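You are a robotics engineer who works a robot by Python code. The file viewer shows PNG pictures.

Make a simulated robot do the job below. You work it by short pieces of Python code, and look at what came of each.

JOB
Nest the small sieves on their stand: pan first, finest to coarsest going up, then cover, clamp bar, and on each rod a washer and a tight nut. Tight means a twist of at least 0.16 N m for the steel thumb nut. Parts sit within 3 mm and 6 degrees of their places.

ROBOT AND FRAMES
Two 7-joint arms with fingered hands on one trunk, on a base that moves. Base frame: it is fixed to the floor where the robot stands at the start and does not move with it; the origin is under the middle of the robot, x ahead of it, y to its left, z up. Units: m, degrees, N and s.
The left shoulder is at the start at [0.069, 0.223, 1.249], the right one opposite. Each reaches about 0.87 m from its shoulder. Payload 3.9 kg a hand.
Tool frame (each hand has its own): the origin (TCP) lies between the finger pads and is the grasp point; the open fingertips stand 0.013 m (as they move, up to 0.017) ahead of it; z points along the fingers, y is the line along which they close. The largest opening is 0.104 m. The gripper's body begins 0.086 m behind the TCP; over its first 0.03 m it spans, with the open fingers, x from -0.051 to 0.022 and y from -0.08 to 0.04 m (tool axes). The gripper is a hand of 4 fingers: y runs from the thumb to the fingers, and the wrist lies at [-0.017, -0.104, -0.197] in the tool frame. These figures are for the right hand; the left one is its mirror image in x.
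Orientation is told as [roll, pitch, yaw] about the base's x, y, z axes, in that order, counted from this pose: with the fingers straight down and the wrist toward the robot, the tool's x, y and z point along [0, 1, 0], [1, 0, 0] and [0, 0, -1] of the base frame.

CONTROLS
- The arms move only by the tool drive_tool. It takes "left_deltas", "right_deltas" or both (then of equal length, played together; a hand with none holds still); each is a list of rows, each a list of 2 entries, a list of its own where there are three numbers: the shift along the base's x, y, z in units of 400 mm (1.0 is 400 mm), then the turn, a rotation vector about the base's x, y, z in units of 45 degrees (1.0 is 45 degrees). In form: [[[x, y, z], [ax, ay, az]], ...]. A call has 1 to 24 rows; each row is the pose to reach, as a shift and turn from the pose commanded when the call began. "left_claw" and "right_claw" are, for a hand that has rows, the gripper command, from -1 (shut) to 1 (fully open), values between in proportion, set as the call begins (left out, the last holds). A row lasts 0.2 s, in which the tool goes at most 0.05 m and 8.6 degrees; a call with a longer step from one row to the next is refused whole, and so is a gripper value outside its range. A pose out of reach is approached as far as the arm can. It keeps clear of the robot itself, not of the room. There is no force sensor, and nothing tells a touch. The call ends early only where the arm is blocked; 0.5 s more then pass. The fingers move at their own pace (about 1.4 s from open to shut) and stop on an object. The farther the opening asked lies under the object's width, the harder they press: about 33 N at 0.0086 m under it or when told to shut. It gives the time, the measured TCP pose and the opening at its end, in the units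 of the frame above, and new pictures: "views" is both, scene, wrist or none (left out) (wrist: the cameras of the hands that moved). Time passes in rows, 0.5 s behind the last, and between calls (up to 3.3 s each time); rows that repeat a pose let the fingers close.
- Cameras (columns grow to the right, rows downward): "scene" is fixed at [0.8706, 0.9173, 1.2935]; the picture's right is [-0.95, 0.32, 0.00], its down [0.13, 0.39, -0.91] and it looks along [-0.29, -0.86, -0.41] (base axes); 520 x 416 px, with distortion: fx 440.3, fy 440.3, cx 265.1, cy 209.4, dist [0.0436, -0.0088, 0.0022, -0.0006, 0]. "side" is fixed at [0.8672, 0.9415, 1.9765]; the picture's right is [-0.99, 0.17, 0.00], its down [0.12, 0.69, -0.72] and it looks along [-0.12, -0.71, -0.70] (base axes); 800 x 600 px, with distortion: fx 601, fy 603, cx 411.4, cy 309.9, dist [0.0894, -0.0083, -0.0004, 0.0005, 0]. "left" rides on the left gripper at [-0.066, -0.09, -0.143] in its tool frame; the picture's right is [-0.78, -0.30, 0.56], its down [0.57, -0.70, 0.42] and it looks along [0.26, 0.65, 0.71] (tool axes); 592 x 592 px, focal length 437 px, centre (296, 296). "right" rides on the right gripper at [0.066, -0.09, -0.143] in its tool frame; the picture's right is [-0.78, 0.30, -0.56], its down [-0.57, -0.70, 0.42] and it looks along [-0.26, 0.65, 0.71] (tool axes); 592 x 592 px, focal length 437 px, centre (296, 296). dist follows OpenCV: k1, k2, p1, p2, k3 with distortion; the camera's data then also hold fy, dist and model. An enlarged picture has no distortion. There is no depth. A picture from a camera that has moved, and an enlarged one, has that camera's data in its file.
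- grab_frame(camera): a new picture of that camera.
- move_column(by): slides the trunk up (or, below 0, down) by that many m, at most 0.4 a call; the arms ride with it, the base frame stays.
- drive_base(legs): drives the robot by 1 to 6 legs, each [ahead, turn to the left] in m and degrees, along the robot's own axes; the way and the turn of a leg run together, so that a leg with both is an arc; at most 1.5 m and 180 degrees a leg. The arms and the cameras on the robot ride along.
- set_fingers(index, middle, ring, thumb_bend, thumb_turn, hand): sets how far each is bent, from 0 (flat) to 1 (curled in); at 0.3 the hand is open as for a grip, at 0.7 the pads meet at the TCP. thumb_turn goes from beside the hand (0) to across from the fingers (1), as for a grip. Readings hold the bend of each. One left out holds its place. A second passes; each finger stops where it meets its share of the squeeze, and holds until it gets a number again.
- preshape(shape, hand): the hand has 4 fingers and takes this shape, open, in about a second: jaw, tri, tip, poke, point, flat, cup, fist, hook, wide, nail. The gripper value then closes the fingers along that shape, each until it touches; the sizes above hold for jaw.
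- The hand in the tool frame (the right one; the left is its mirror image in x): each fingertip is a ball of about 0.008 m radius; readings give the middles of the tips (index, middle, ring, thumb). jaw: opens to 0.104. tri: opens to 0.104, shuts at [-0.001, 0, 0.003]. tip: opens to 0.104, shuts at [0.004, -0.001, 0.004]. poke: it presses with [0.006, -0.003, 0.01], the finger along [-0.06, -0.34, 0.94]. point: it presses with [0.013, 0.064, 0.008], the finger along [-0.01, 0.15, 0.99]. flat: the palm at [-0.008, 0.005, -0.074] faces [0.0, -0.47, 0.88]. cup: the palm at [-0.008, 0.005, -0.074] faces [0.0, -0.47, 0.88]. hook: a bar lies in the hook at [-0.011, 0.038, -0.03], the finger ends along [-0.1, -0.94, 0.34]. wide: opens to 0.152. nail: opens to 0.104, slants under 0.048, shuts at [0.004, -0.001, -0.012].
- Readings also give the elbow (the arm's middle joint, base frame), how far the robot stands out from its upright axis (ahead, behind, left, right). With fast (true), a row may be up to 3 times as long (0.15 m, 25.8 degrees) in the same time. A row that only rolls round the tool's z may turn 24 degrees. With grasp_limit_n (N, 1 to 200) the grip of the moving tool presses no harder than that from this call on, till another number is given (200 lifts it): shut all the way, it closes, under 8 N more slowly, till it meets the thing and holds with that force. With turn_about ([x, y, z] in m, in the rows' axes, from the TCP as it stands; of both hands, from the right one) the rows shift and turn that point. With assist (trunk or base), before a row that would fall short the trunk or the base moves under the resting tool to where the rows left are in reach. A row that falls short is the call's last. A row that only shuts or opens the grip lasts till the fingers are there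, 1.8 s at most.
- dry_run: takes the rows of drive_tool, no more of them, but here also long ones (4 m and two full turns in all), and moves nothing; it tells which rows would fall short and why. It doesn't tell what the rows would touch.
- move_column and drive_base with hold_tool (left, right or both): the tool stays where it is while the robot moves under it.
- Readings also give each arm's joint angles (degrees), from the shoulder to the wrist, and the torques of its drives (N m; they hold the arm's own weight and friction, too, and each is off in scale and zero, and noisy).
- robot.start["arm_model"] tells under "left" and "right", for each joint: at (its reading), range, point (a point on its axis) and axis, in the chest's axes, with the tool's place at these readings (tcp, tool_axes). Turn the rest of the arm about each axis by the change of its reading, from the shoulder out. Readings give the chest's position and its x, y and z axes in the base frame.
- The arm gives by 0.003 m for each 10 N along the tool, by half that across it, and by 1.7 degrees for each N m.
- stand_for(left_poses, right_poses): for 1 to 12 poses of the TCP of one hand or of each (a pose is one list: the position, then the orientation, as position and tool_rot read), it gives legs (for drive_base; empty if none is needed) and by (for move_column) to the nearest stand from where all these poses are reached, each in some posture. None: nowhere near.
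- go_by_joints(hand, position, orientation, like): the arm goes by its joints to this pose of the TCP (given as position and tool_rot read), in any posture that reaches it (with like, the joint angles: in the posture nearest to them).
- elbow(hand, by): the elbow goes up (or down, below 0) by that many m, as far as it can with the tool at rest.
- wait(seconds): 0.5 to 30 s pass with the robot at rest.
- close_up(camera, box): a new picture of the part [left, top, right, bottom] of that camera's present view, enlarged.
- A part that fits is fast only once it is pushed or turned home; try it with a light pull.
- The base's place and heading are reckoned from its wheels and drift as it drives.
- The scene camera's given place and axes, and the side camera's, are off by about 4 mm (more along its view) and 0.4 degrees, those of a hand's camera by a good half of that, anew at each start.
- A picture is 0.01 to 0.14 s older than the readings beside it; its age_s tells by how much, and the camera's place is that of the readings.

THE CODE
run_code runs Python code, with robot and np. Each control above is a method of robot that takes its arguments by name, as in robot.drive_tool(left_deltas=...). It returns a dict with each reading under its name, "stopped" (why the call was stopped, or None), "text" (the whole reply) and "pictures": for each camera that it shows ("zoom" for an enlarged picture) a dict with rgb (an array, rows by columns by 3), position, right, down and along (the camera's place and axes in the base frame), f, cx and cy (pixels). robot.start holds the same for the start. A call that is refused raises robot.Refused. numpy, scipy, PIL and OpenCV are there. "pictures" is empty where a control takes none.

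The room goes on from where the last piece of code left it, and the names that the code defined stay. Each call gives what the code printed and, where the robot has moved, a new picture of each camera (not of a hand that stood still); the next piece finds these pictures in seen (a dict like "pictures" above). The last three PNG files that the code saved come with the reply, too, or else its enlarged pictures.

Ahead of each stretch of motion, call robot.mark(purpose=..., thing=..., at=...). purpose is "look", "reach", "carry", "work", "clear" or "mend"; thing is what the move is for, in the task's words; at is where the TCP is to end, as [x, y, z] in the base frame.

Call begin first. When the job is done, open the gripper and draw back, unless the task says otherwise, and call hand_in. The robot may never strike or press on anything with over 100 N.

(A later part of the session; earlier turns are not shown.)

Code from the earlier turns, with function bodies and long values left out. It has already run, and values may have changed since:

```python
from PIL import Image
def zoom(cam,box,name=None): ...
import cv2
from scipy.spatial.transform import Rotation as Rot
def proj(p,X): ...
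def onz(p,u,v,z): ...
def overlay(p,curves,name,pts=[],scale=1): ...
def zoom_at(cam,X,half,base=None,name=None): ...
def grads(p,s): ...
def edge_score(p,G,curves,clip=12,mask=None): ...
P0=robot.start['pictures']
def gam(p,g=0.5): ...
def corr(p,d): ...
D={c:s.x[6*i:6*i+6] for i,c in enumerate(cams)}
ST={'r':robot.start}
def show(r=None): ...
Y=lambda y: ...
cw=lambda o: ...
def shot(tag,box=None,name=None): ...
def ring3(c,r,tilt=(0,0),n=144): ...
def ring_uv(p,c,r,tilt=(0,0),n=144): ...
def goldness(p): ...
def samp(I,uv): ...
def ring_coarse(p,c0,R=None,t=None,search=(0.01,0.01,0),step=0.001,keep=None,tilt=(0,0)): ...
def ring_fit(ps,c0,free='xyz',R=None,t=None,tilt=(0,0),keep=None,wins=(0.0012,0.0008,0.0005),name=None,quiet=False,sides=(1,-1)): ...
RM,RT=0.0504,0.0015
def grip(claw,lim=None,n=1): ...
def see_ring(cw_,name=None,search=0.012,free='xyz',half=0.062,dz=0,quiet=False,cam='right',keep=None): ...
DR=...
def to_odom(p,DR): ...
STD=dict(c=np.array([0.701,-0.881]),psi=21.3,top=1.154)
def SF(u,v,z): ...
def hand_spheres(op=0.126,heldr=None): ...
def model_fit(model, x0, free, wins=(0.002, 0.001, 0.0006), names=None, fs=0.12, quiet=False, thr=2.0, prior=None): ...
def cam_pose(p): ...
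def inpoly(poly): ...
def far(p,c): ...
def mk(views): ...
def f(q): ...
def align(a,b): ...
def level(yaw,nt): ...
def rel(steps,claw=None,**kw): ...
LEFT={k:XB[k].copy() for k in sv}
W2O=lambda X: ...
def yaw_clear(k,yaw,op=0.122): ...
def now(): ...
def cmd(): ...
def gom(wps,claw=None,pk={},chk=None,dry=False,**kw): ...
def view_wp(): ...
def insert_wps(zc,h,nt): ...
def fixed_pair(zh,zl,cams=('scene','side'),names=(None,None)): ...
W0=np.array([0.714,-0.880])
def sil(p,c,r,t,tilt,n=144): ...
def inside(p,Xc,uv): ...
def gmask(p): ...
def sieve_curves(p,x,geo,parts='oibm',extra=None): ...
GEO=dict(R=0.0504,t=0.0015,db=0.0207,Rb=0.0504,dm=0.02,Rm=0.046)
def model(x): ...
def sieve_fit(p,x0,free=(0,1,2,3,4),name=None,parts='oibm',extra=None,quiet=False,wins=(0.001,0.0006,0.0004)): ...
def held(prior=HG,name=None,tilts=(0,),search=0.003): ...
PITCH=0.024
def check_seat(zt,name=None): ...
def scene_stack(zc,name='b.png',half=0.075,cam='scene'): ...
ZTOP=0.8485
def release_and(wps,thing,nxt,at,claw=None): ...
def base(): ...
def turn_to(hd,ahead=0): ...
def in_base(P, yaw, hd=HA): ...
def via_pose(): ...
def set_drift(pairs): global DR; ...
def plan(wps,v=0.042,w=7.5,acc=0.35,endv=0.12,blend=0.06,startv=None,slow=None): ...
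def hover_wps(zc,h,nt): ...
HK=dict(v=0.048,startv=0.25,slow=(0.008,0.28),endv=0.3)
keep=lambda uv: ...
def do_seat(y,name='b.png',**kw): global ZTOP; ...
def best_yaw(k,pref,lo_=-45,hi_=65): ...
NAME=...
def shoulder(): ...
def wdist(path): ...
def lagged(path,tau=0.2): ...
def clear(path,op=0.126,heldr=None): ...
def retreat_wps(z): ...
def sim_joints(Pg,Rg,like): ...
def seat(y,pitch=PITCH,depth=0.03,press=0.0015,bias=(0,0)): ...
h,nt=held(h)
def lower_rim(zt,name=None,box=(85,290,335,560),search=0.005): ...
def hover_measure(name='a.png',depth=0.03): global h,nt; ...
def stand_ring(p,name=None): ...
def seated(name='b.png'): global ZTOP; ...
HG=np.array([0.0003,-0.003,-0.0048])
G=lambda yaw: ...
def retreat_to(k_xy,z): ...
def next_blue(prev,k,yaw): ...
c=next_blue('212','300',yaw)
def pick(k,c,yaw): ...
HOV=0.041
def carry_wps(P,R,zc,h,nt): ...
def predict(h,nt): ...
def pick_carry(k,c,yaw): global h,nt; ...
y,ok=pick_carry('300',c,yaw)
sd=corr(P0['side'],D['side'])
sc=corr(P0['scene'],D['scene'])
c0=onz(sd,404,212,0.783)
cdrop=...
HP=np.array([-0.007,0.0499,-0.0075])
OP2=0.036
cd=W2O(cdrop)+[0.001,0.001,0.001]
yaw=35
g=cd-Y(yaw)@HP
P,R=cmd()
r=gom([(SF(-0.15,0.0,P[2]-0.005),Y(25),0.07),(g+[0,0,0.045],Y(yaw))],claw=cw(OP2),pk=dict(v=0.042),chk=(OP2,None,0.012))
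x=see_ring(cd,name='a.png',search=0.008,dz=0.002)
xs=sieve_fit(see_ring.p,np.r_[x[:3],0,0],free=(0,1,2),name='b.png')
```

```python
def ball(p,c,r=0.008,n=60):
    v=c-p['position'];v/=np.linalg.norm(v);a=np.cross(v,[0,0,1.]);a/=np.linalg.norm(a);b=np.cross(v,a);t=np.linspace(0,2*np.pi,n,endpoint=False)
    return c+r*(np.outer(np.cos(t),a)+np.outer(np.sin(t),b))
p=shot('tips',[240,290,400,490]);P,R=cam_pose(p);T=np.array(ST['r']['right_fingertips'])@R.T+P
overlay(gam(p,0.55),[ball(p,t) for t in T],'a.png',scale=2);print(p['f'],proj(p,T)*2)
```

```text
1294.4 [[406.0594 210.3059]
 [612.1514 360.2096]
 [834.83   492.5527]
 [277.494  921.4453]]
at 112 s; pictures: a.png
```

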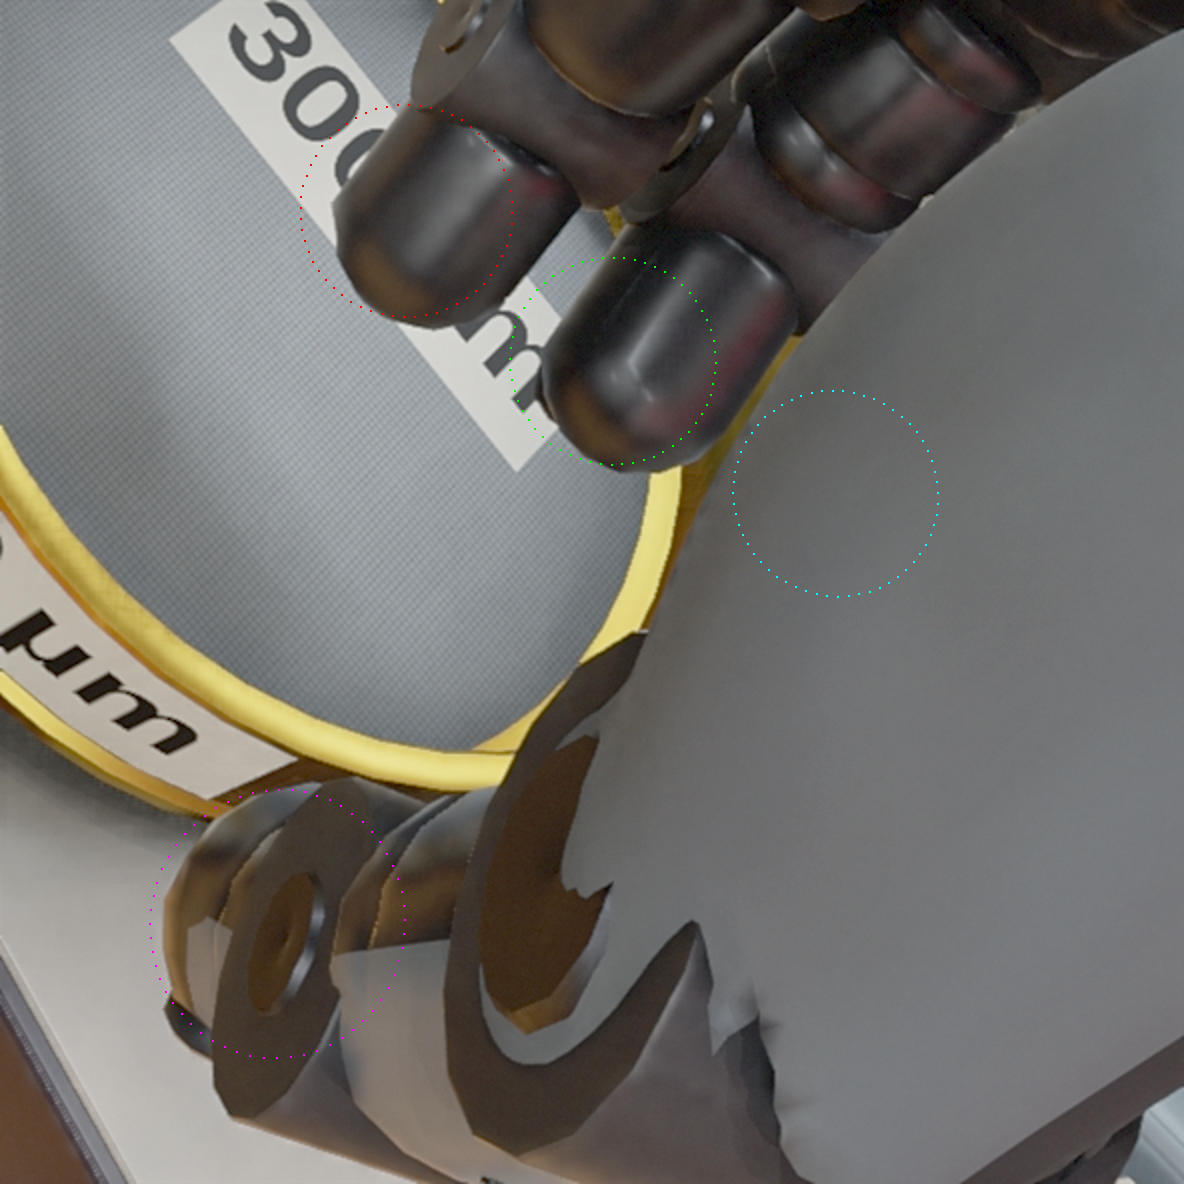

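```python
MOFF=np.array([-0.0014,-0.001,-0.0023])
HP=np.array([-0.007,0.0499,-0.0062])+MOFF
def held(prior=None,name=None,tilts=(0,),search=0.003,ntp=None):
    prior=HP if prior is None else prior
    p=shot('held',[195,175,425,405]);P,R=cam_pose(p);bb=[]
    for a in tilts:
        n0=R@(np.array([0,np.sin(np.radians(a)),-np.cos(np.radians(a))]) if ntp is None else ntp);tl=Rot.from_matrix(align([0,0,1],n0)).as_rotvec()[:2]
        cc,s=ring_coarse(p,P+R@(np.array(prior)+[0,0,0.05*np.radians(a)*(ntp is None)]),search=(search,search,0.003),tilt=tl);bb.append((s,cc,tl))
    s,cc,tl=max(bb,key=lambda t:t[0]);x=ring_fit(p,cc,'xyzab',tilt=tl,quiet=True)
    x=sieve_fit(p,np.r_[x[:3],x[5:]],name=name)
    n=Rot.from_rotvec([x[3],x[4],0]).apply([0,0,1]);h=R.T@(x[:3]-P);nt=R.T@n;held.p=p;held.x=np.r_[x[:3],RM,RT,x[3:]];held.n=n
    print('held: in tool',h,'axis in tool',nt,'tilt',np.degrees(x[3:]).round(2),'score',round(s,2));return h,nt
def pick(k,c,yaw):
    off=0.5*(cmd()[0]-now()[0]);off[2]*=0.5
    g=c-Y(yaw)@HP+[0,0,-0.0008]+off
    gom([(g+[0,0,0.026],Y(yaw),0.008),(g,Y(yaw))],pk=dict(v=0.02))
    r=grip(-1,30,n=1);print('grip',r['right_opening'],r['right_bend'],r['right_fingertips'])
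    LEFT.pop(k,None);return held(HP,tilts=(-3,0,3))
h,nt=pick('300',xs[:3],35)
r=rel([(0,0,0.002),(0,0,0.007),(0,0,0.012),(0,0,0.015)]);show();print(r['right_fingertips'])
h,nt=held(HP,tilts=(-3,0,3,6,9),name='a.png')
z=zoom('scene',[165,125,225,173]);Image.fromarray(gam(z,0.7)['rgb']).resize((1040,834),Image.BICUBIC).save('b.png')
```

```text
grip 0.0001 [0.7, 0.71, 0.67, 0.68, 1.0] [[0.0069, 0.0038, 0.0044], [-0.0103, 0.004, 0.0031], [-0.0311, 0.0131, 0.0003], [-0.0002, -0.01, 0.0014]]
fit [ 0.582  -0.7479  0.7837 -0.0041  0.0094] inl 177/186 rms 0.067
held: in tool [-0.006   0.047  -0.0087] axis in tool [-0.0068  0.0054 -1.    ] tilt [-0.23  0.54] score 0.33
t 116.7 pos [0.5385, -0.7709, 0.7895] rot [-0.2, 0.3, 34.9] open 0.0001 base [0.2308, -0.3555, 5.0] chest z 1.2474
  q [-48.2, 39.5, 18.8, 120.7, 74.3, -51.3, -49.4] elbow [0.1414, -0.7527, 1.101] bend [0.69, 0.71, 0.67, 0.68, 1.0]
[[0.0069, 0.0053, 0.0049], [-0.0103, 0.004, 0.0031], [-0.0318, 0.0116, 0.0009], [-0.0002, -0.01, 0.0014]]
fit [ 0.5859 -0.7483  0.7878 -0.0905  0.109 ] inl 152/167 rms 0.084
held: in tool [-0.0079  0.0507  0.001 ] axis in tool [ 0.0073  0.1349 -0.9908] tilt [-5.19  6.25] score 0.32
at 117 s; pictures: scene, right, side, a.png, b.png
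```

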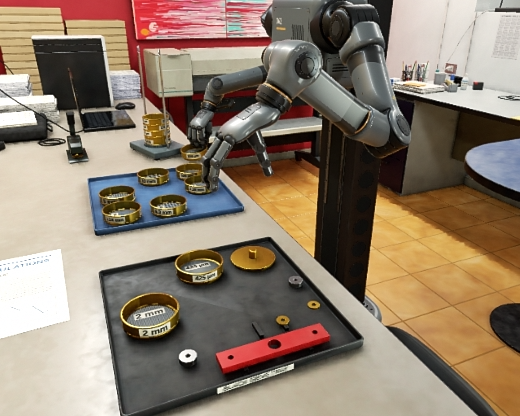

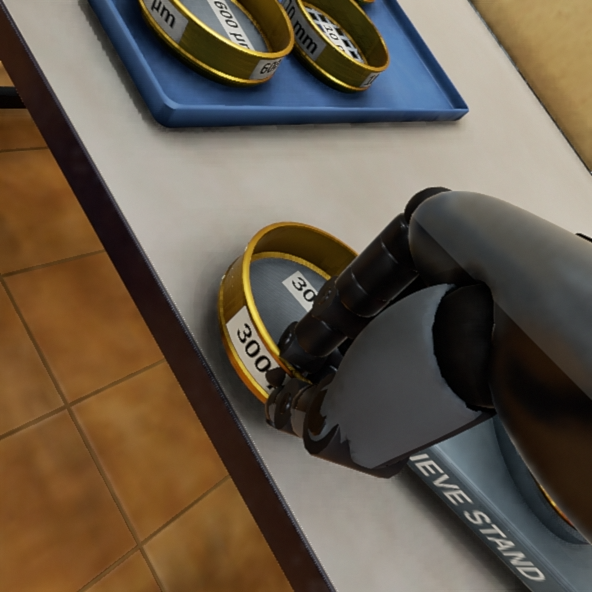

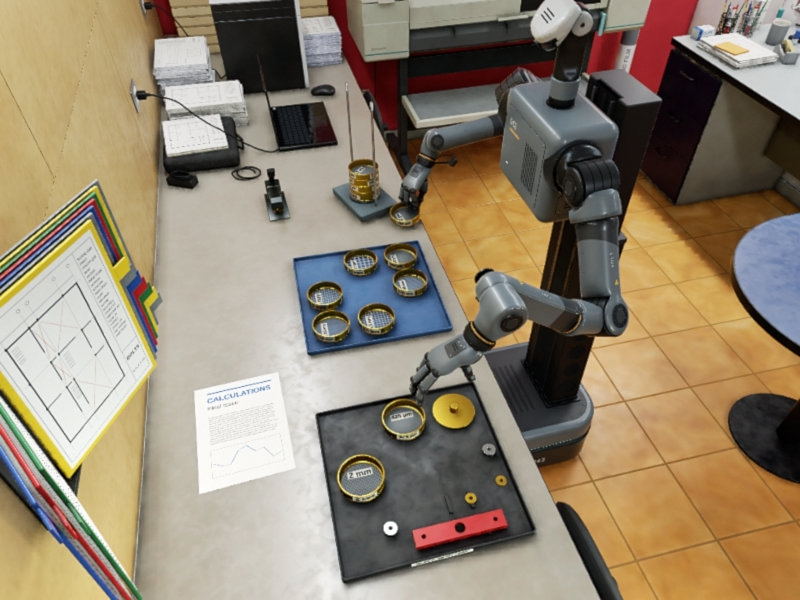

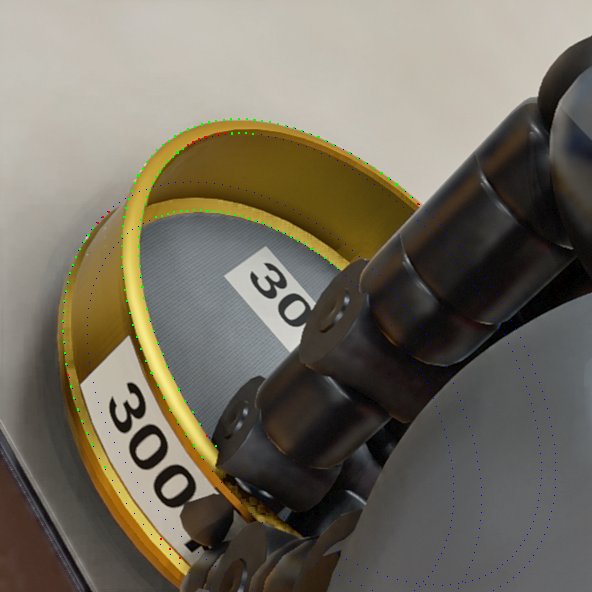

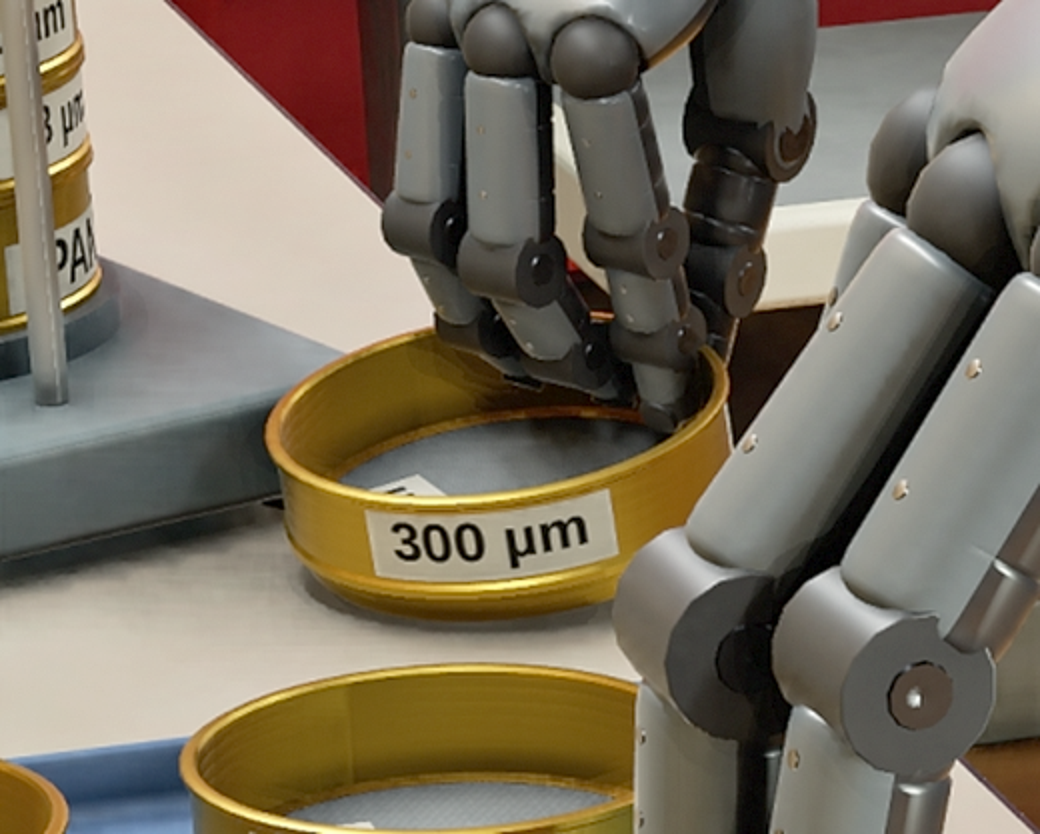

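```python
r=rel([(0,0,0.003),(0,0,0.009),(0,0,0.014),(0,0,0.016)]);show();print(r['right_fingertips'],r['right_joint torques'])
h,nt=held(HP,tilts=(6,9,12,15,18,21),name='a.png')
z=zoom('scene',[165,120,225,168]);Image.fromarray(gam(z,0.7)['rgb']).resize((1040,834),Image.BICUBIC).save('b.png')
```

```text
t 117.8 pos [0.5403, -0.7723, 0.8061] rot [-0.2, 0.3, 34.9] open 0.0001 base [0.2308, -0.3555, 5.0] chest z 1.2474
  q [-49.4, 40.1, 21.0, 123.0, 75.1, -52.7, -47.8] elbow [0.1389, -0.7547, 1.1077] bend [0.69, 0.71, 0.67, 0.68, 1.0]
[[0.0069, 0.0053, 0.0049], [-0.0103, 0.004, 0.0031], [-0.0318, 0.0116, 0.0009], [-0.0002, -0.01, 0.0014]] [-1.03, 7.91, 7.39, 5.52, -0.21, 0.46, -0.02]
fit [ 0.5846 -0.7496  0.8083 -0.0971  0.1128] inl 163/172 rms 0.080
held: in tool [-0.0078  0.0493 -0.0003] axis in tool [ 0.0117  0.1422 -0.9898] tilt [-5.56  6.46] score 0.33
at 118 s; pictures: scene, right, side, a.png, b.png
```

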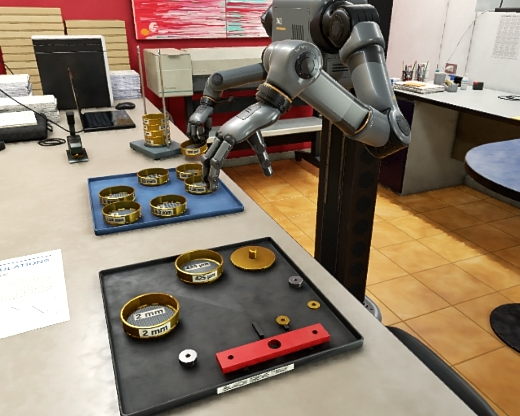

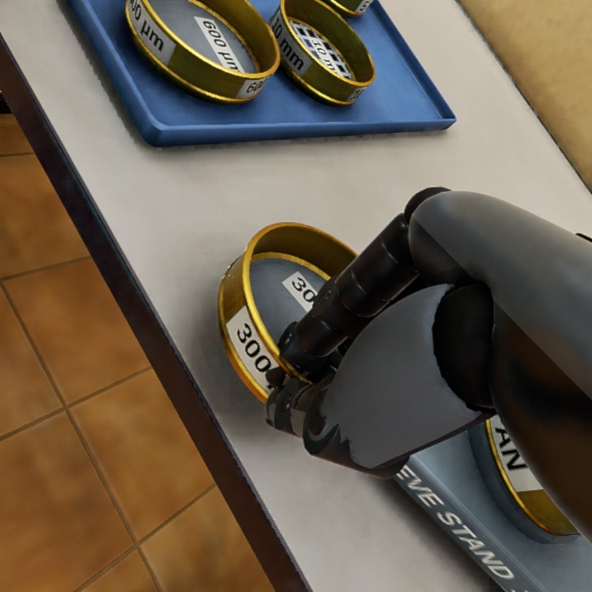

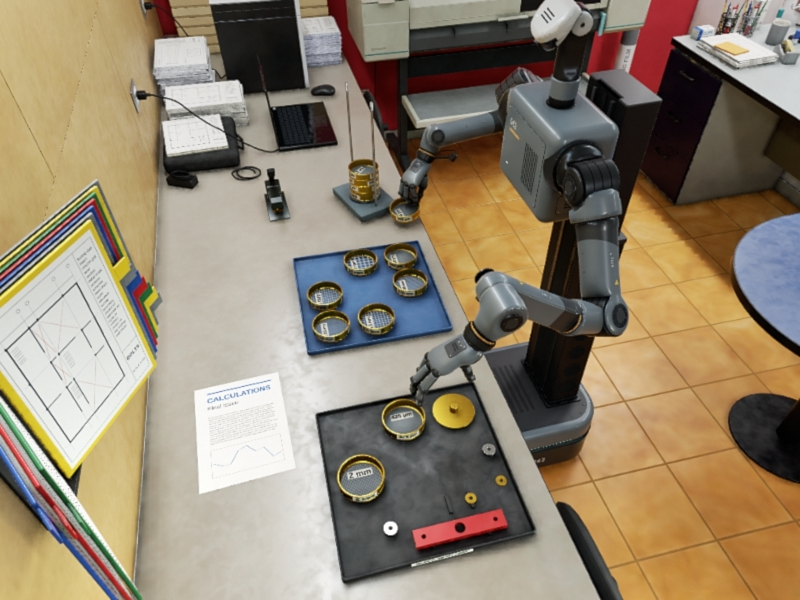

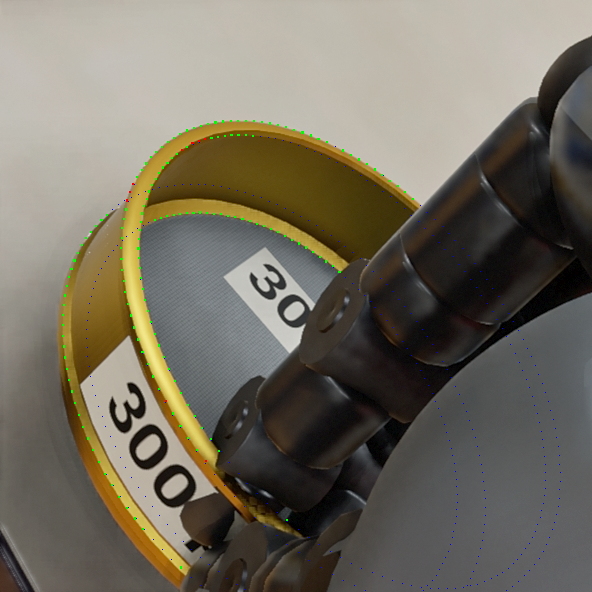

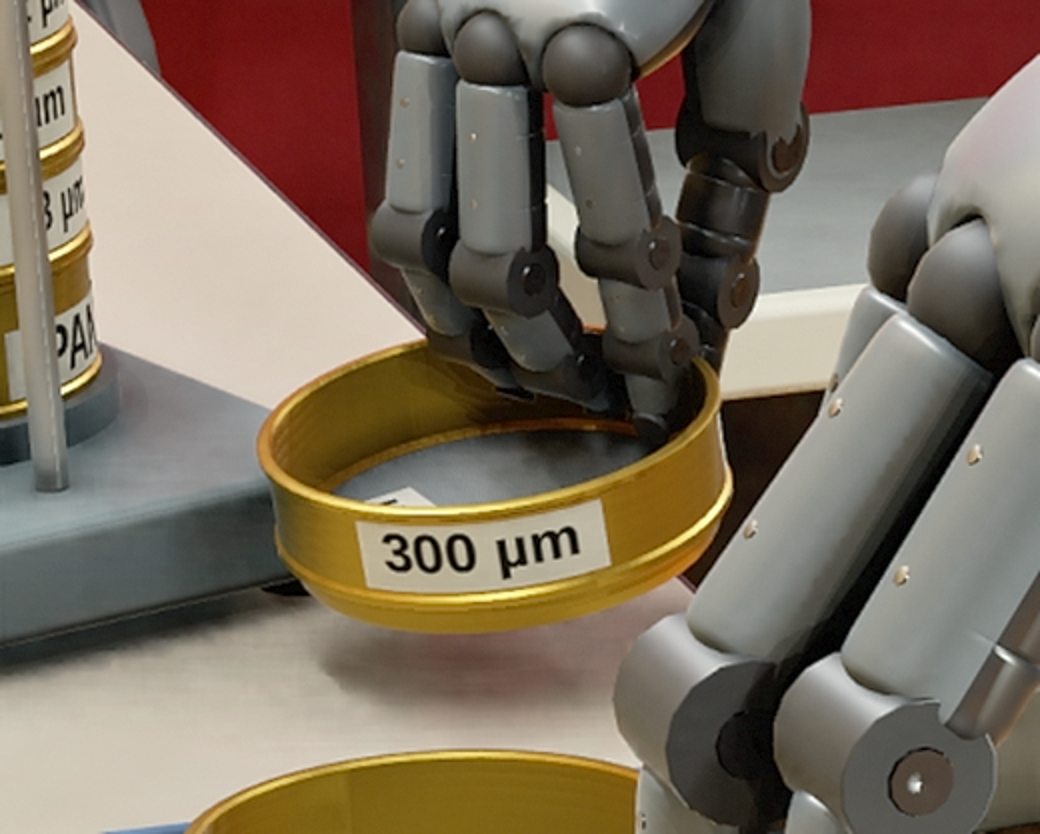

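```python
_hs=hand_spheres
def hand_spheres(op=0.126,heldr=None):
    S=_hs(op,None)
    if op<0.07:S=np.vstack([S,[(x,0.04,-0.04,0.012) for x in (0.013,-0.011,-0.037)]])
    return np.vstack([S,[(-0.007,0.05,0,heldr)]]) if heldr else S
def stack_clear(path,h):
    m=9
    for pth in (path,lagged(path)):
        for (p0,R0_),(p1,R1) in zip(pth[:-1],pth[1:]):
            for t in (0,.5,1):
                c=(p0+R0_@h)*(1-t)+(p1+R1@h)*t;m=min(m,max(np.linalg.norm(c[:2]-STD['c'])-0.104,c[2]-0.032-ZTOP))
    return round(m,4)
def SP(c,yaw,h,nt,b=None):
    R=level(yaw,nt);return (np.array(c)-R@h,R)+((b,) if b else ())
def entry_wps(zc,h,nt):
    ps=STD['psi']
    return [SP(SF(-0.115,0.125,max(0.6*zc+0.35,0.87)),34,h,nt,0.06),SP(SF(-0.13,-0.003,zc+0.016),ps-1,h,nt,0.055),SP(SF(0,0,zc+0.008),ps-3,h,nt,0.009),SP(SF(0,0,zc),ps-3,h,nt)]
def carry(W,h,pk=HK):
    st=cmd();path=plan([st]+W,**pk);sc_=stack_clear([st]+path,h);print('stack clearance',sc_);assert sc_>0.005
    r=gom(W,pk=pk,chk=(0.004,0.053,0.012));show();return r
h=np.array([-0.0078,0.05,0.0003]);nt=np.array([0.009,0.139,-0.99]);nt/=np.linalg.norm(nt)
robot.mark(purpose='carry',thing='300 µm sieve',at=list(map(float,SF(-0.05,0,ZTOP+0.02))))
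P,R=cmd();carry([(P+[-0.008,0,0.045],R,0.025)]+entry_wps(ZTOP+HOV,h,nt),h)
h,nt=held(h,ntp=nt,name='a.png')
z=shot('x',[195,215,395,415]);Image.fromarray(gam(z,0.6)['rgb']).save('c.png')
z=zoom_at('scene',np.r_[W0,ZTOP+0.015],0.055,sc);Image.fromarray(gam(z,0.7)['rgb']).resize((1040,834),Image.BICUBIC).save('b.png')
```

```text
stack clearance 0.009
rod clearance 0.0202 lagged 0.0202 min wrist dist 0.37
t 120.9 pos [0.6508, -0.8865, 0.9309] rot [0.7, -8.3, 18.8] open 0.0001 base [0.2308, -0.3555, 5.0] chest z 1.2477
  q [-33.6, 48.3, 37.5, 109.0, 84.7, -60.8, -35.5] elbow [0.2157, -0.7973, 1.0957] bend [0.7, 0.71, 0.68, 0.68, 1.0]
fit [ 0.6895 -0.8848  0.9461 -0.001   0.0559] inl 98/121 rms 0.082
held: in tool [-0.0079  0.0375 -0.0102] axis in tool [-0.0056  0.1956 -0.9807] tilt [-0.05  3.2 ] score 0.24
at 121 s; pictures: scene, right, side, a.png, c.png, b.png
```

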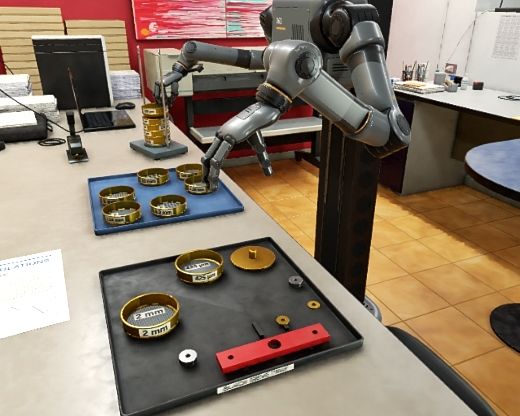

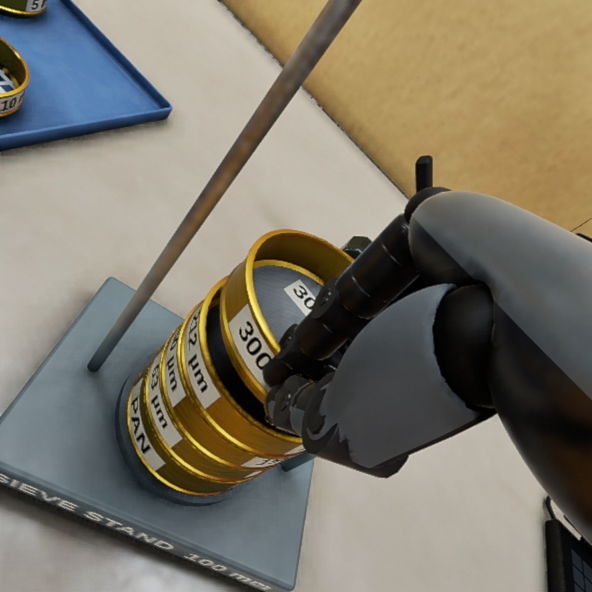

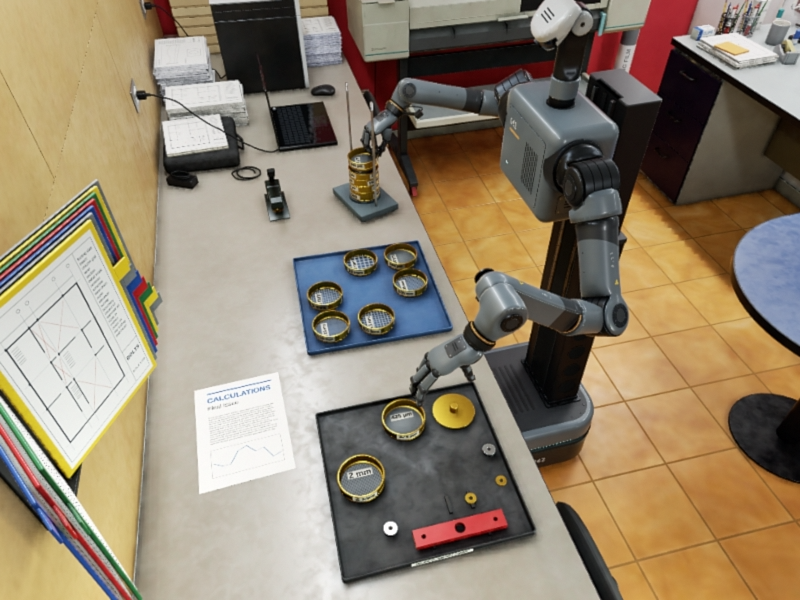

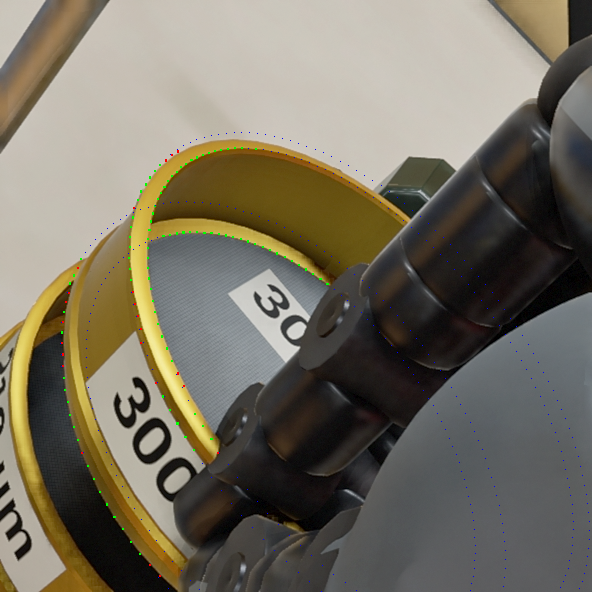

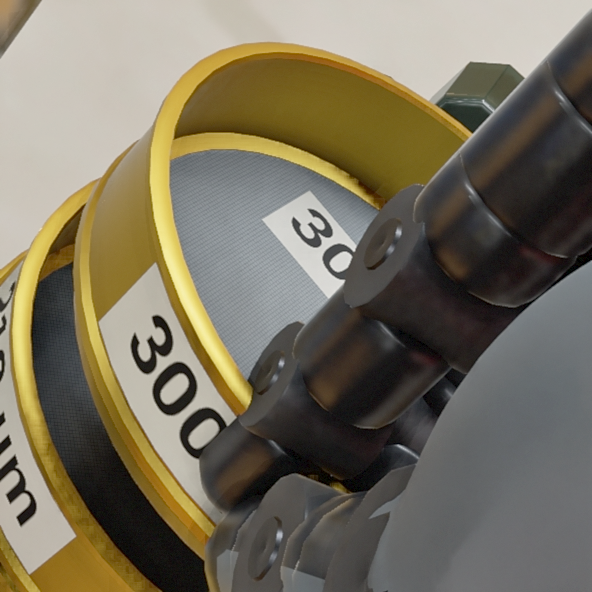

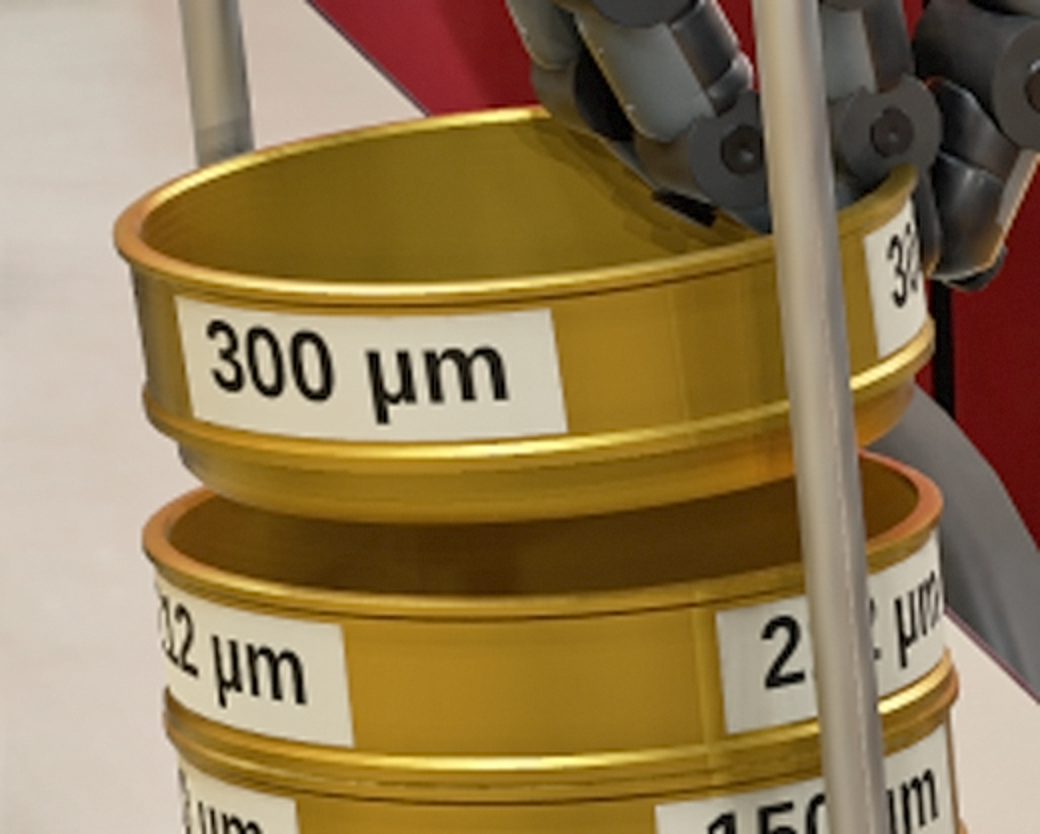

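```python
_sc=sieve_curves
GEO.update(ds=0.0303,Rs=0.0477)
def sieve_curves(p,x,geo,parts='oibm',extra=None):
    M=_sc(p,x,geo,parts,extra)
    if 's' in parts:
        c=x[:3];tl=x[3:5];ax=Rot.from_rotvec([*tl,0]).apply([0,0,1]);gm=gmask(p)
        Xb,_,_=sil(p,c-ax*geo['db'],geo['Rb'],geo['t'],tl);Xo,_,_=sil(p,c,geo['R'],geo['t'],tl)
        Xs=ring3(c-ax*geo['ds'],geo['Rs'],tl);Xs2=ring3(c-ax*(geo['ds']-0.001),geo['Rs'],tl)
        M.append((p,Xs,lambda uv,X:(samp(gm,proj(p,Xs2))>0.9)&(inside(p,Xb,uv)<-5)&(inside(p,Xo,uv)<-5),True))
    return M
PIV=np.array([-0.008,-0.0021,0.0])   # where the pinch holds the wall, in the tool as the camera sees it
def held(prior=None,name=None,tilts=None,ntp=None,parts='oibm'):
    p=shot('held',[195,195,405,405]);P,R=cam_pose(p);bb=[]
    a0=0 if ntp is None else np.degrees(np.arctan2(ntp[1],-ntp[2]));rx=0 if ntp is None else ntp[0]
    h0=HP if prior is None else np.array(prior)
    for a in (tilts if tilts is not None else a0+np.array([-3,-1.5,0,1.5,3,4.5])):
        n0=R@np.array([rx,np.sin(np.radians(a)),-np.cos(np.radians(a))]);tl=Rot.from_matrix(align([0,0,1],n0)).as_rotvec()[:2]
        da=np.radians(a-a0);cc,s=ring_coarse(p,P+R@(h0+[0,0.01*da,0.05*da]),search=(0.002,0.002,0.002),tilt=tl);bb.append((s,cc,tl))
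    out=[]
    for s,cc,tl in sorted(bb,key=lambda t:-t[0])[:3]:
        x=sieve_fit(p,np.r_[cc,tl],parts=parts,quiet=True,wins=(0.0012,0.0008,0.0005));out.append((model_fit.inl,x))
    x=sieve_fit(p,max(out,key=lambda t:t[0])[1],name=name,parts=parts,wins=(0.0005,0.0004))
    n=Rot.from_rotvec([x[3],x[4],0]).apply([0,0,1]);h=R.T@(x[:3]-P);nt=R.T@n;held.p=p;held.x=np.r_[x[:3],RM,RT,x[3:]];held.n=n
    print('held: in tool',h,'axis in tool',nt,'tilt',np.degrees(x[3:]).round(2),[o[0] for o in out]);return h,nt
_mf=model_fit
def model_fit(model,x0,free,**kw):
    import io,contextlib
    q=kw.pop('quiet',False);buf=io.StringIO()
    with contextlib.redirect_stdout(buf):x=_mf(model,x0,free,**kw)
    t=buf.getvalue();model_fit.inl=int(t.split('inl ')[1].split('/')[0])
    if not q:print(t.strip())
    return x
h=np.array([-0.0078,0.05,0.0003]);nt=np.array([0.009,0.139,-0.99])
h,nt=held(h,ntp=nt,name='a.png')
xs_=model_fit(lambda x:sieve_curves(held.p,np.r_[held.x[:3],held.x[5:]],dict(GEO,ds=x[0],Rs=x[1]),'s'),[0.0303,0.0477],[0],wins=(0.001,0.0005),names=['b.png'])
```

```text
fit [ 0.7025 -0.8828  0.9362 -0.0175  0.0469] inl 144/155 rms 0.072
held: in tool [-0.0102  0.0489  0.0014] axis in tool [ 0.013   0.1925 -0.9812] tilt [-1.    2.69] [141, 105, 112]
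fit [0.0303 0.0477] inl 25/25 rms 0.087
at 121 s; pictures: a.png, b.png
```

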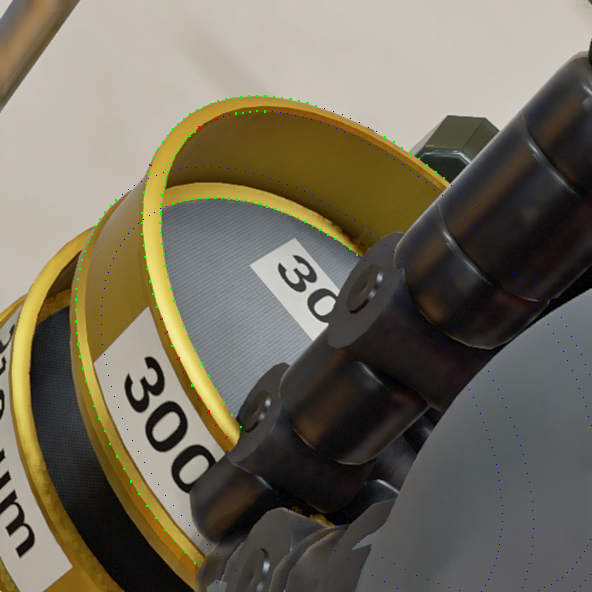

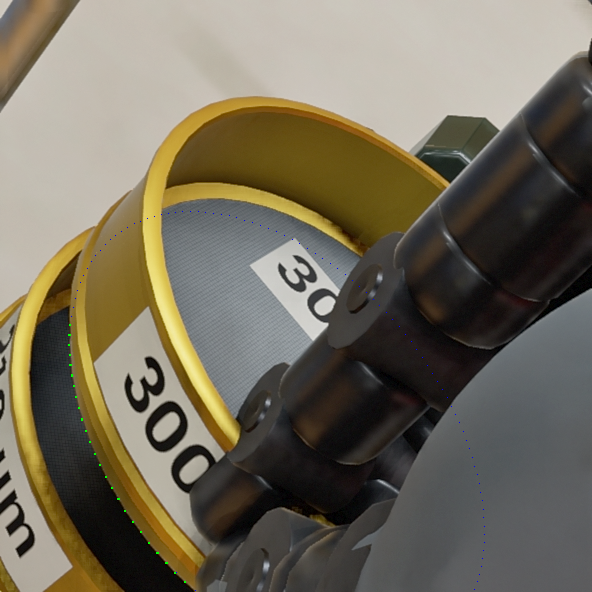

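```python
def lower_rim(zt,name=None,box=(165,215,375,425),search=0.004):
    p=shot('lower',list(box));hx=held.x
    hull=cv2.convexHull(np.vstack([ring_uv(p,hx[:3]-held.n*d,r_,hx[5:])[0] for d,r_ in held.shape]).astype(np.float32))[:,0]
    ins=inpoly(hull);keep=lambda uv:~ins(uv)
    c,s=ring_coarse(p,np.r_[STD['c'],zt],search=(search,search,0),step=0.0007,keep=keep)
    y=ring_fit(p,c,'xy',keep=keep,quiet=True,t=GEO['t']);yi=ring_fit(p,y[:3],'xy',keep=keep,wins=(0.0005,0.0004),t=GEO['t'],quiet=True)
    y3=ring_fit(p,yi[:3],'xyz',keep=keep,wins=(0.0004,0.0004),t=GEO['t'],name=name)
    return yi,y3
held.shape=[(0,0.0545),(0.021,0.054),(0.0303,0.0505)]
def fixed_diff(low,cam,name=None):
    hx=held.x;c=hx[:3];tl=hx[5:];ax=held.n
    z=to_odom(corr(zoom_at(cam,DR[0].T@(c-[0,0,0.02]-DR[1]),0.062,corr(P0[cam],D[cam])),D[cam]),DR);z['rgb']=z['rgb'].copy()
    v=c-z['position'];v/=np.linalg.norm(v);e1=np.cross([0,0,1.],v);e1/=np.linalg.norm(e1);e2=np.cross(v,e1)
    gm=goldness(z).astype(float);t=GEO['t']
    def model(x):
        oh=e1*x[0]+e2*x[1];ol=oh+e1*x[2]+e2*x[3];M=[]
        for cc,r_,tl_,kind in ((c+oh,GEO['R'],tl,'top'),(c+oh-ax*GEO['db'],GEO['Rb'],tl,'bead'),(low+ol,GEO['R'],(0,0),'low'),(low+ol-[0,0,GEO['db']],GEO['Rb'],(0,0),'bead')):
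            Xo,Xm,N=sil(z,cc,r_,t,tl_,240);a=(Xm-cc)@e1/r_;b=(Xm-cc)[:,:2]@v[:2]/np.linalg.norm(v[:2])/r_
            k={'top':(b>-0.3),'bead':(b<0.1)&(b>-0.35),'low':(b<0.35)&(b>-0.3)}[kind]
            M.append((z,Xo,lambda uv,X,k=k,Xm=Xm:k&(samp(gm,proj(z,Xm))>0.5),True))
            if kind in('top','low'):M.append((z,Xm-N*t,lambda uv,X,b=b,Xm=Xm:(b<-0.2)&(samp(gm,proj(z,Xm))>0.5),True))
        return M
    Gd=grads(z,1.5);M0=model(np.zeros(4));cur=[]
    for m in M0:
        cur.append(m[1])
    best=max(((edge_score(z,Gd,[X+e1*a+e2*b for X in (cur[0],cur[1])],clip=6),a,b) for a in np.arange(-0.008,0.0081,0.001) for b in np.arange(-0.006,0.0061,0.0007)))
    x=model_fit(model,[best[1],best[2],0,0],[0,1,2,3],wins=(0.0014,0.001,0.0008),names=[name] if name else None,fs=0.15,quiet=True)
    print(cam,'common',x[:2],'extra lower-held: lateral %.4f vertical %.4f'%(x[2],x[3]),'inl',model_fit.inl);return e1,e2,x[2:]
y,y3=lower_rim(ZTOP,'a.png');bot=held.x[:3]-held.n*0.0303
print('lower - held bottom',y[:3]-bot,y3[:3]-bot)
o1=fixed_diff(y3[:3],'scene','b.png');o2=fixed_diff(y3[:3],'side','c.png');print(o1[0],o1[1],o2[1])
```

```text
ring [ 0.7021 -0.8814  0.8954] R 0.05040 t 0.00143 tilt [0. 0.] inl 75/77 rms 0.061
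lower - held bottom [ 0.0002  0.0017 -0.0094] [ 0.0011  0.0019 -0.0105]
scene common [-0.0074  0.0051] extra lower-held: lateral 0.0010 vertical -0.0010 inl 295
side common [-0.007   0.0054] extra lower-held: lateral 0.0012 vertical -0.0013 inl 303
[ 0.9941 -0.1085  0.    ] [-0.0212 -0.1947  0.9806] [-0.0518 -0.4922  0.8689]
at 121 s; pictures: a.png, b.png, c.png
```

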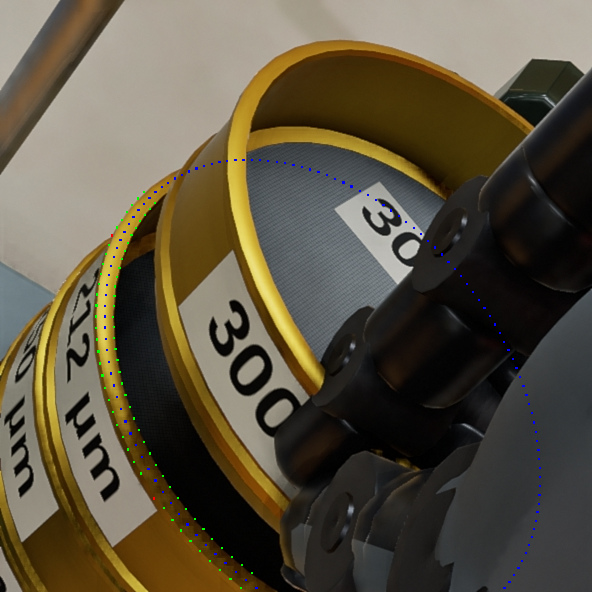

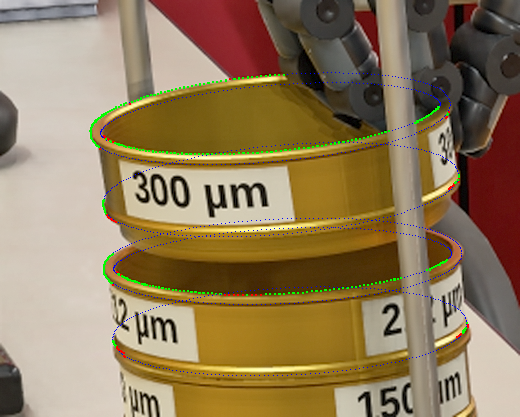

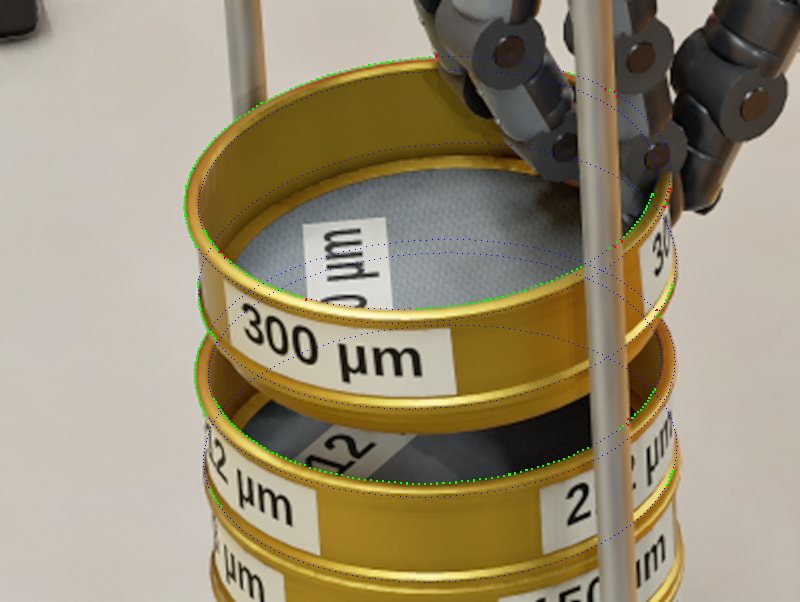

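```python
d=np.array([0.0014,0.0016]);dz=-0.0198
r=rel([(*(d*a),dz*b) for a,b in [(0.6,0.04),(1,0.15),(1,0.33),(1,0.54),(1,0.75),(1,0.92),(1,1)]]);show()
def seated(name='b.png'):
    global ZTOP
    hh,_=held(h,ntp=nt,tilts=np.degrees(np.arctan2(nt[1],-nt[2]))+np.array([-6,-4.5,-3,-1.5,0]));c=held.x[:3];tilt=np.degrees(np.linalg.norm(held.x[5:]))
    print('slip',hh-h,'rim',c,'expected z',round(ZTOP+PITCH,4),'tilt',round(tilt,2),'tq',ST['r']['right_joint torques'])
    scene_stack(ZTOP+0.005,name,0.06)
    ok=abs(c[2]-ZTOP-PITCH)<0.003 and tilt<1.8
    if ok:ZTOP+=PITCH
    return ok
print(seated())
```

```text
t 122.8 pos [0.6529, -0.8876, 0.9115] rot [0.7, -8.5, 18.9] open 0.0001 base [0.2308, -0.3555, 5.0] chest z 1.2477
  q [-32.8, 47.3, 35.3, 107.4, 83.9, -59.3, -37.3] elbow [0.2159, -0.7923, 1.0932] bend [0.7, 0.71, 0.68, 0.68, 1.0]
fit [ 0.7026 -0.8816  0.9208 -0.0015  0.0099] inl 137/156 rms 0.072
held: in tool [-0.0102  0.0488 -0.0009] axis in tool [ 0.0099  0.1555 -0.9878] tilt [-0.08  0.57] [130, 131, 132]
slip [-0.     -0.0001 -0.0023] rim [ 0.7026 -0.8816  0.9208] expected z 0.9205 tilt 0.57 tq [2.01, 11.72, 8.91, 4.59, -0.39, 0.74, -0.02]
True
at 123 s; pictures: scene, right, side, b.png
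```

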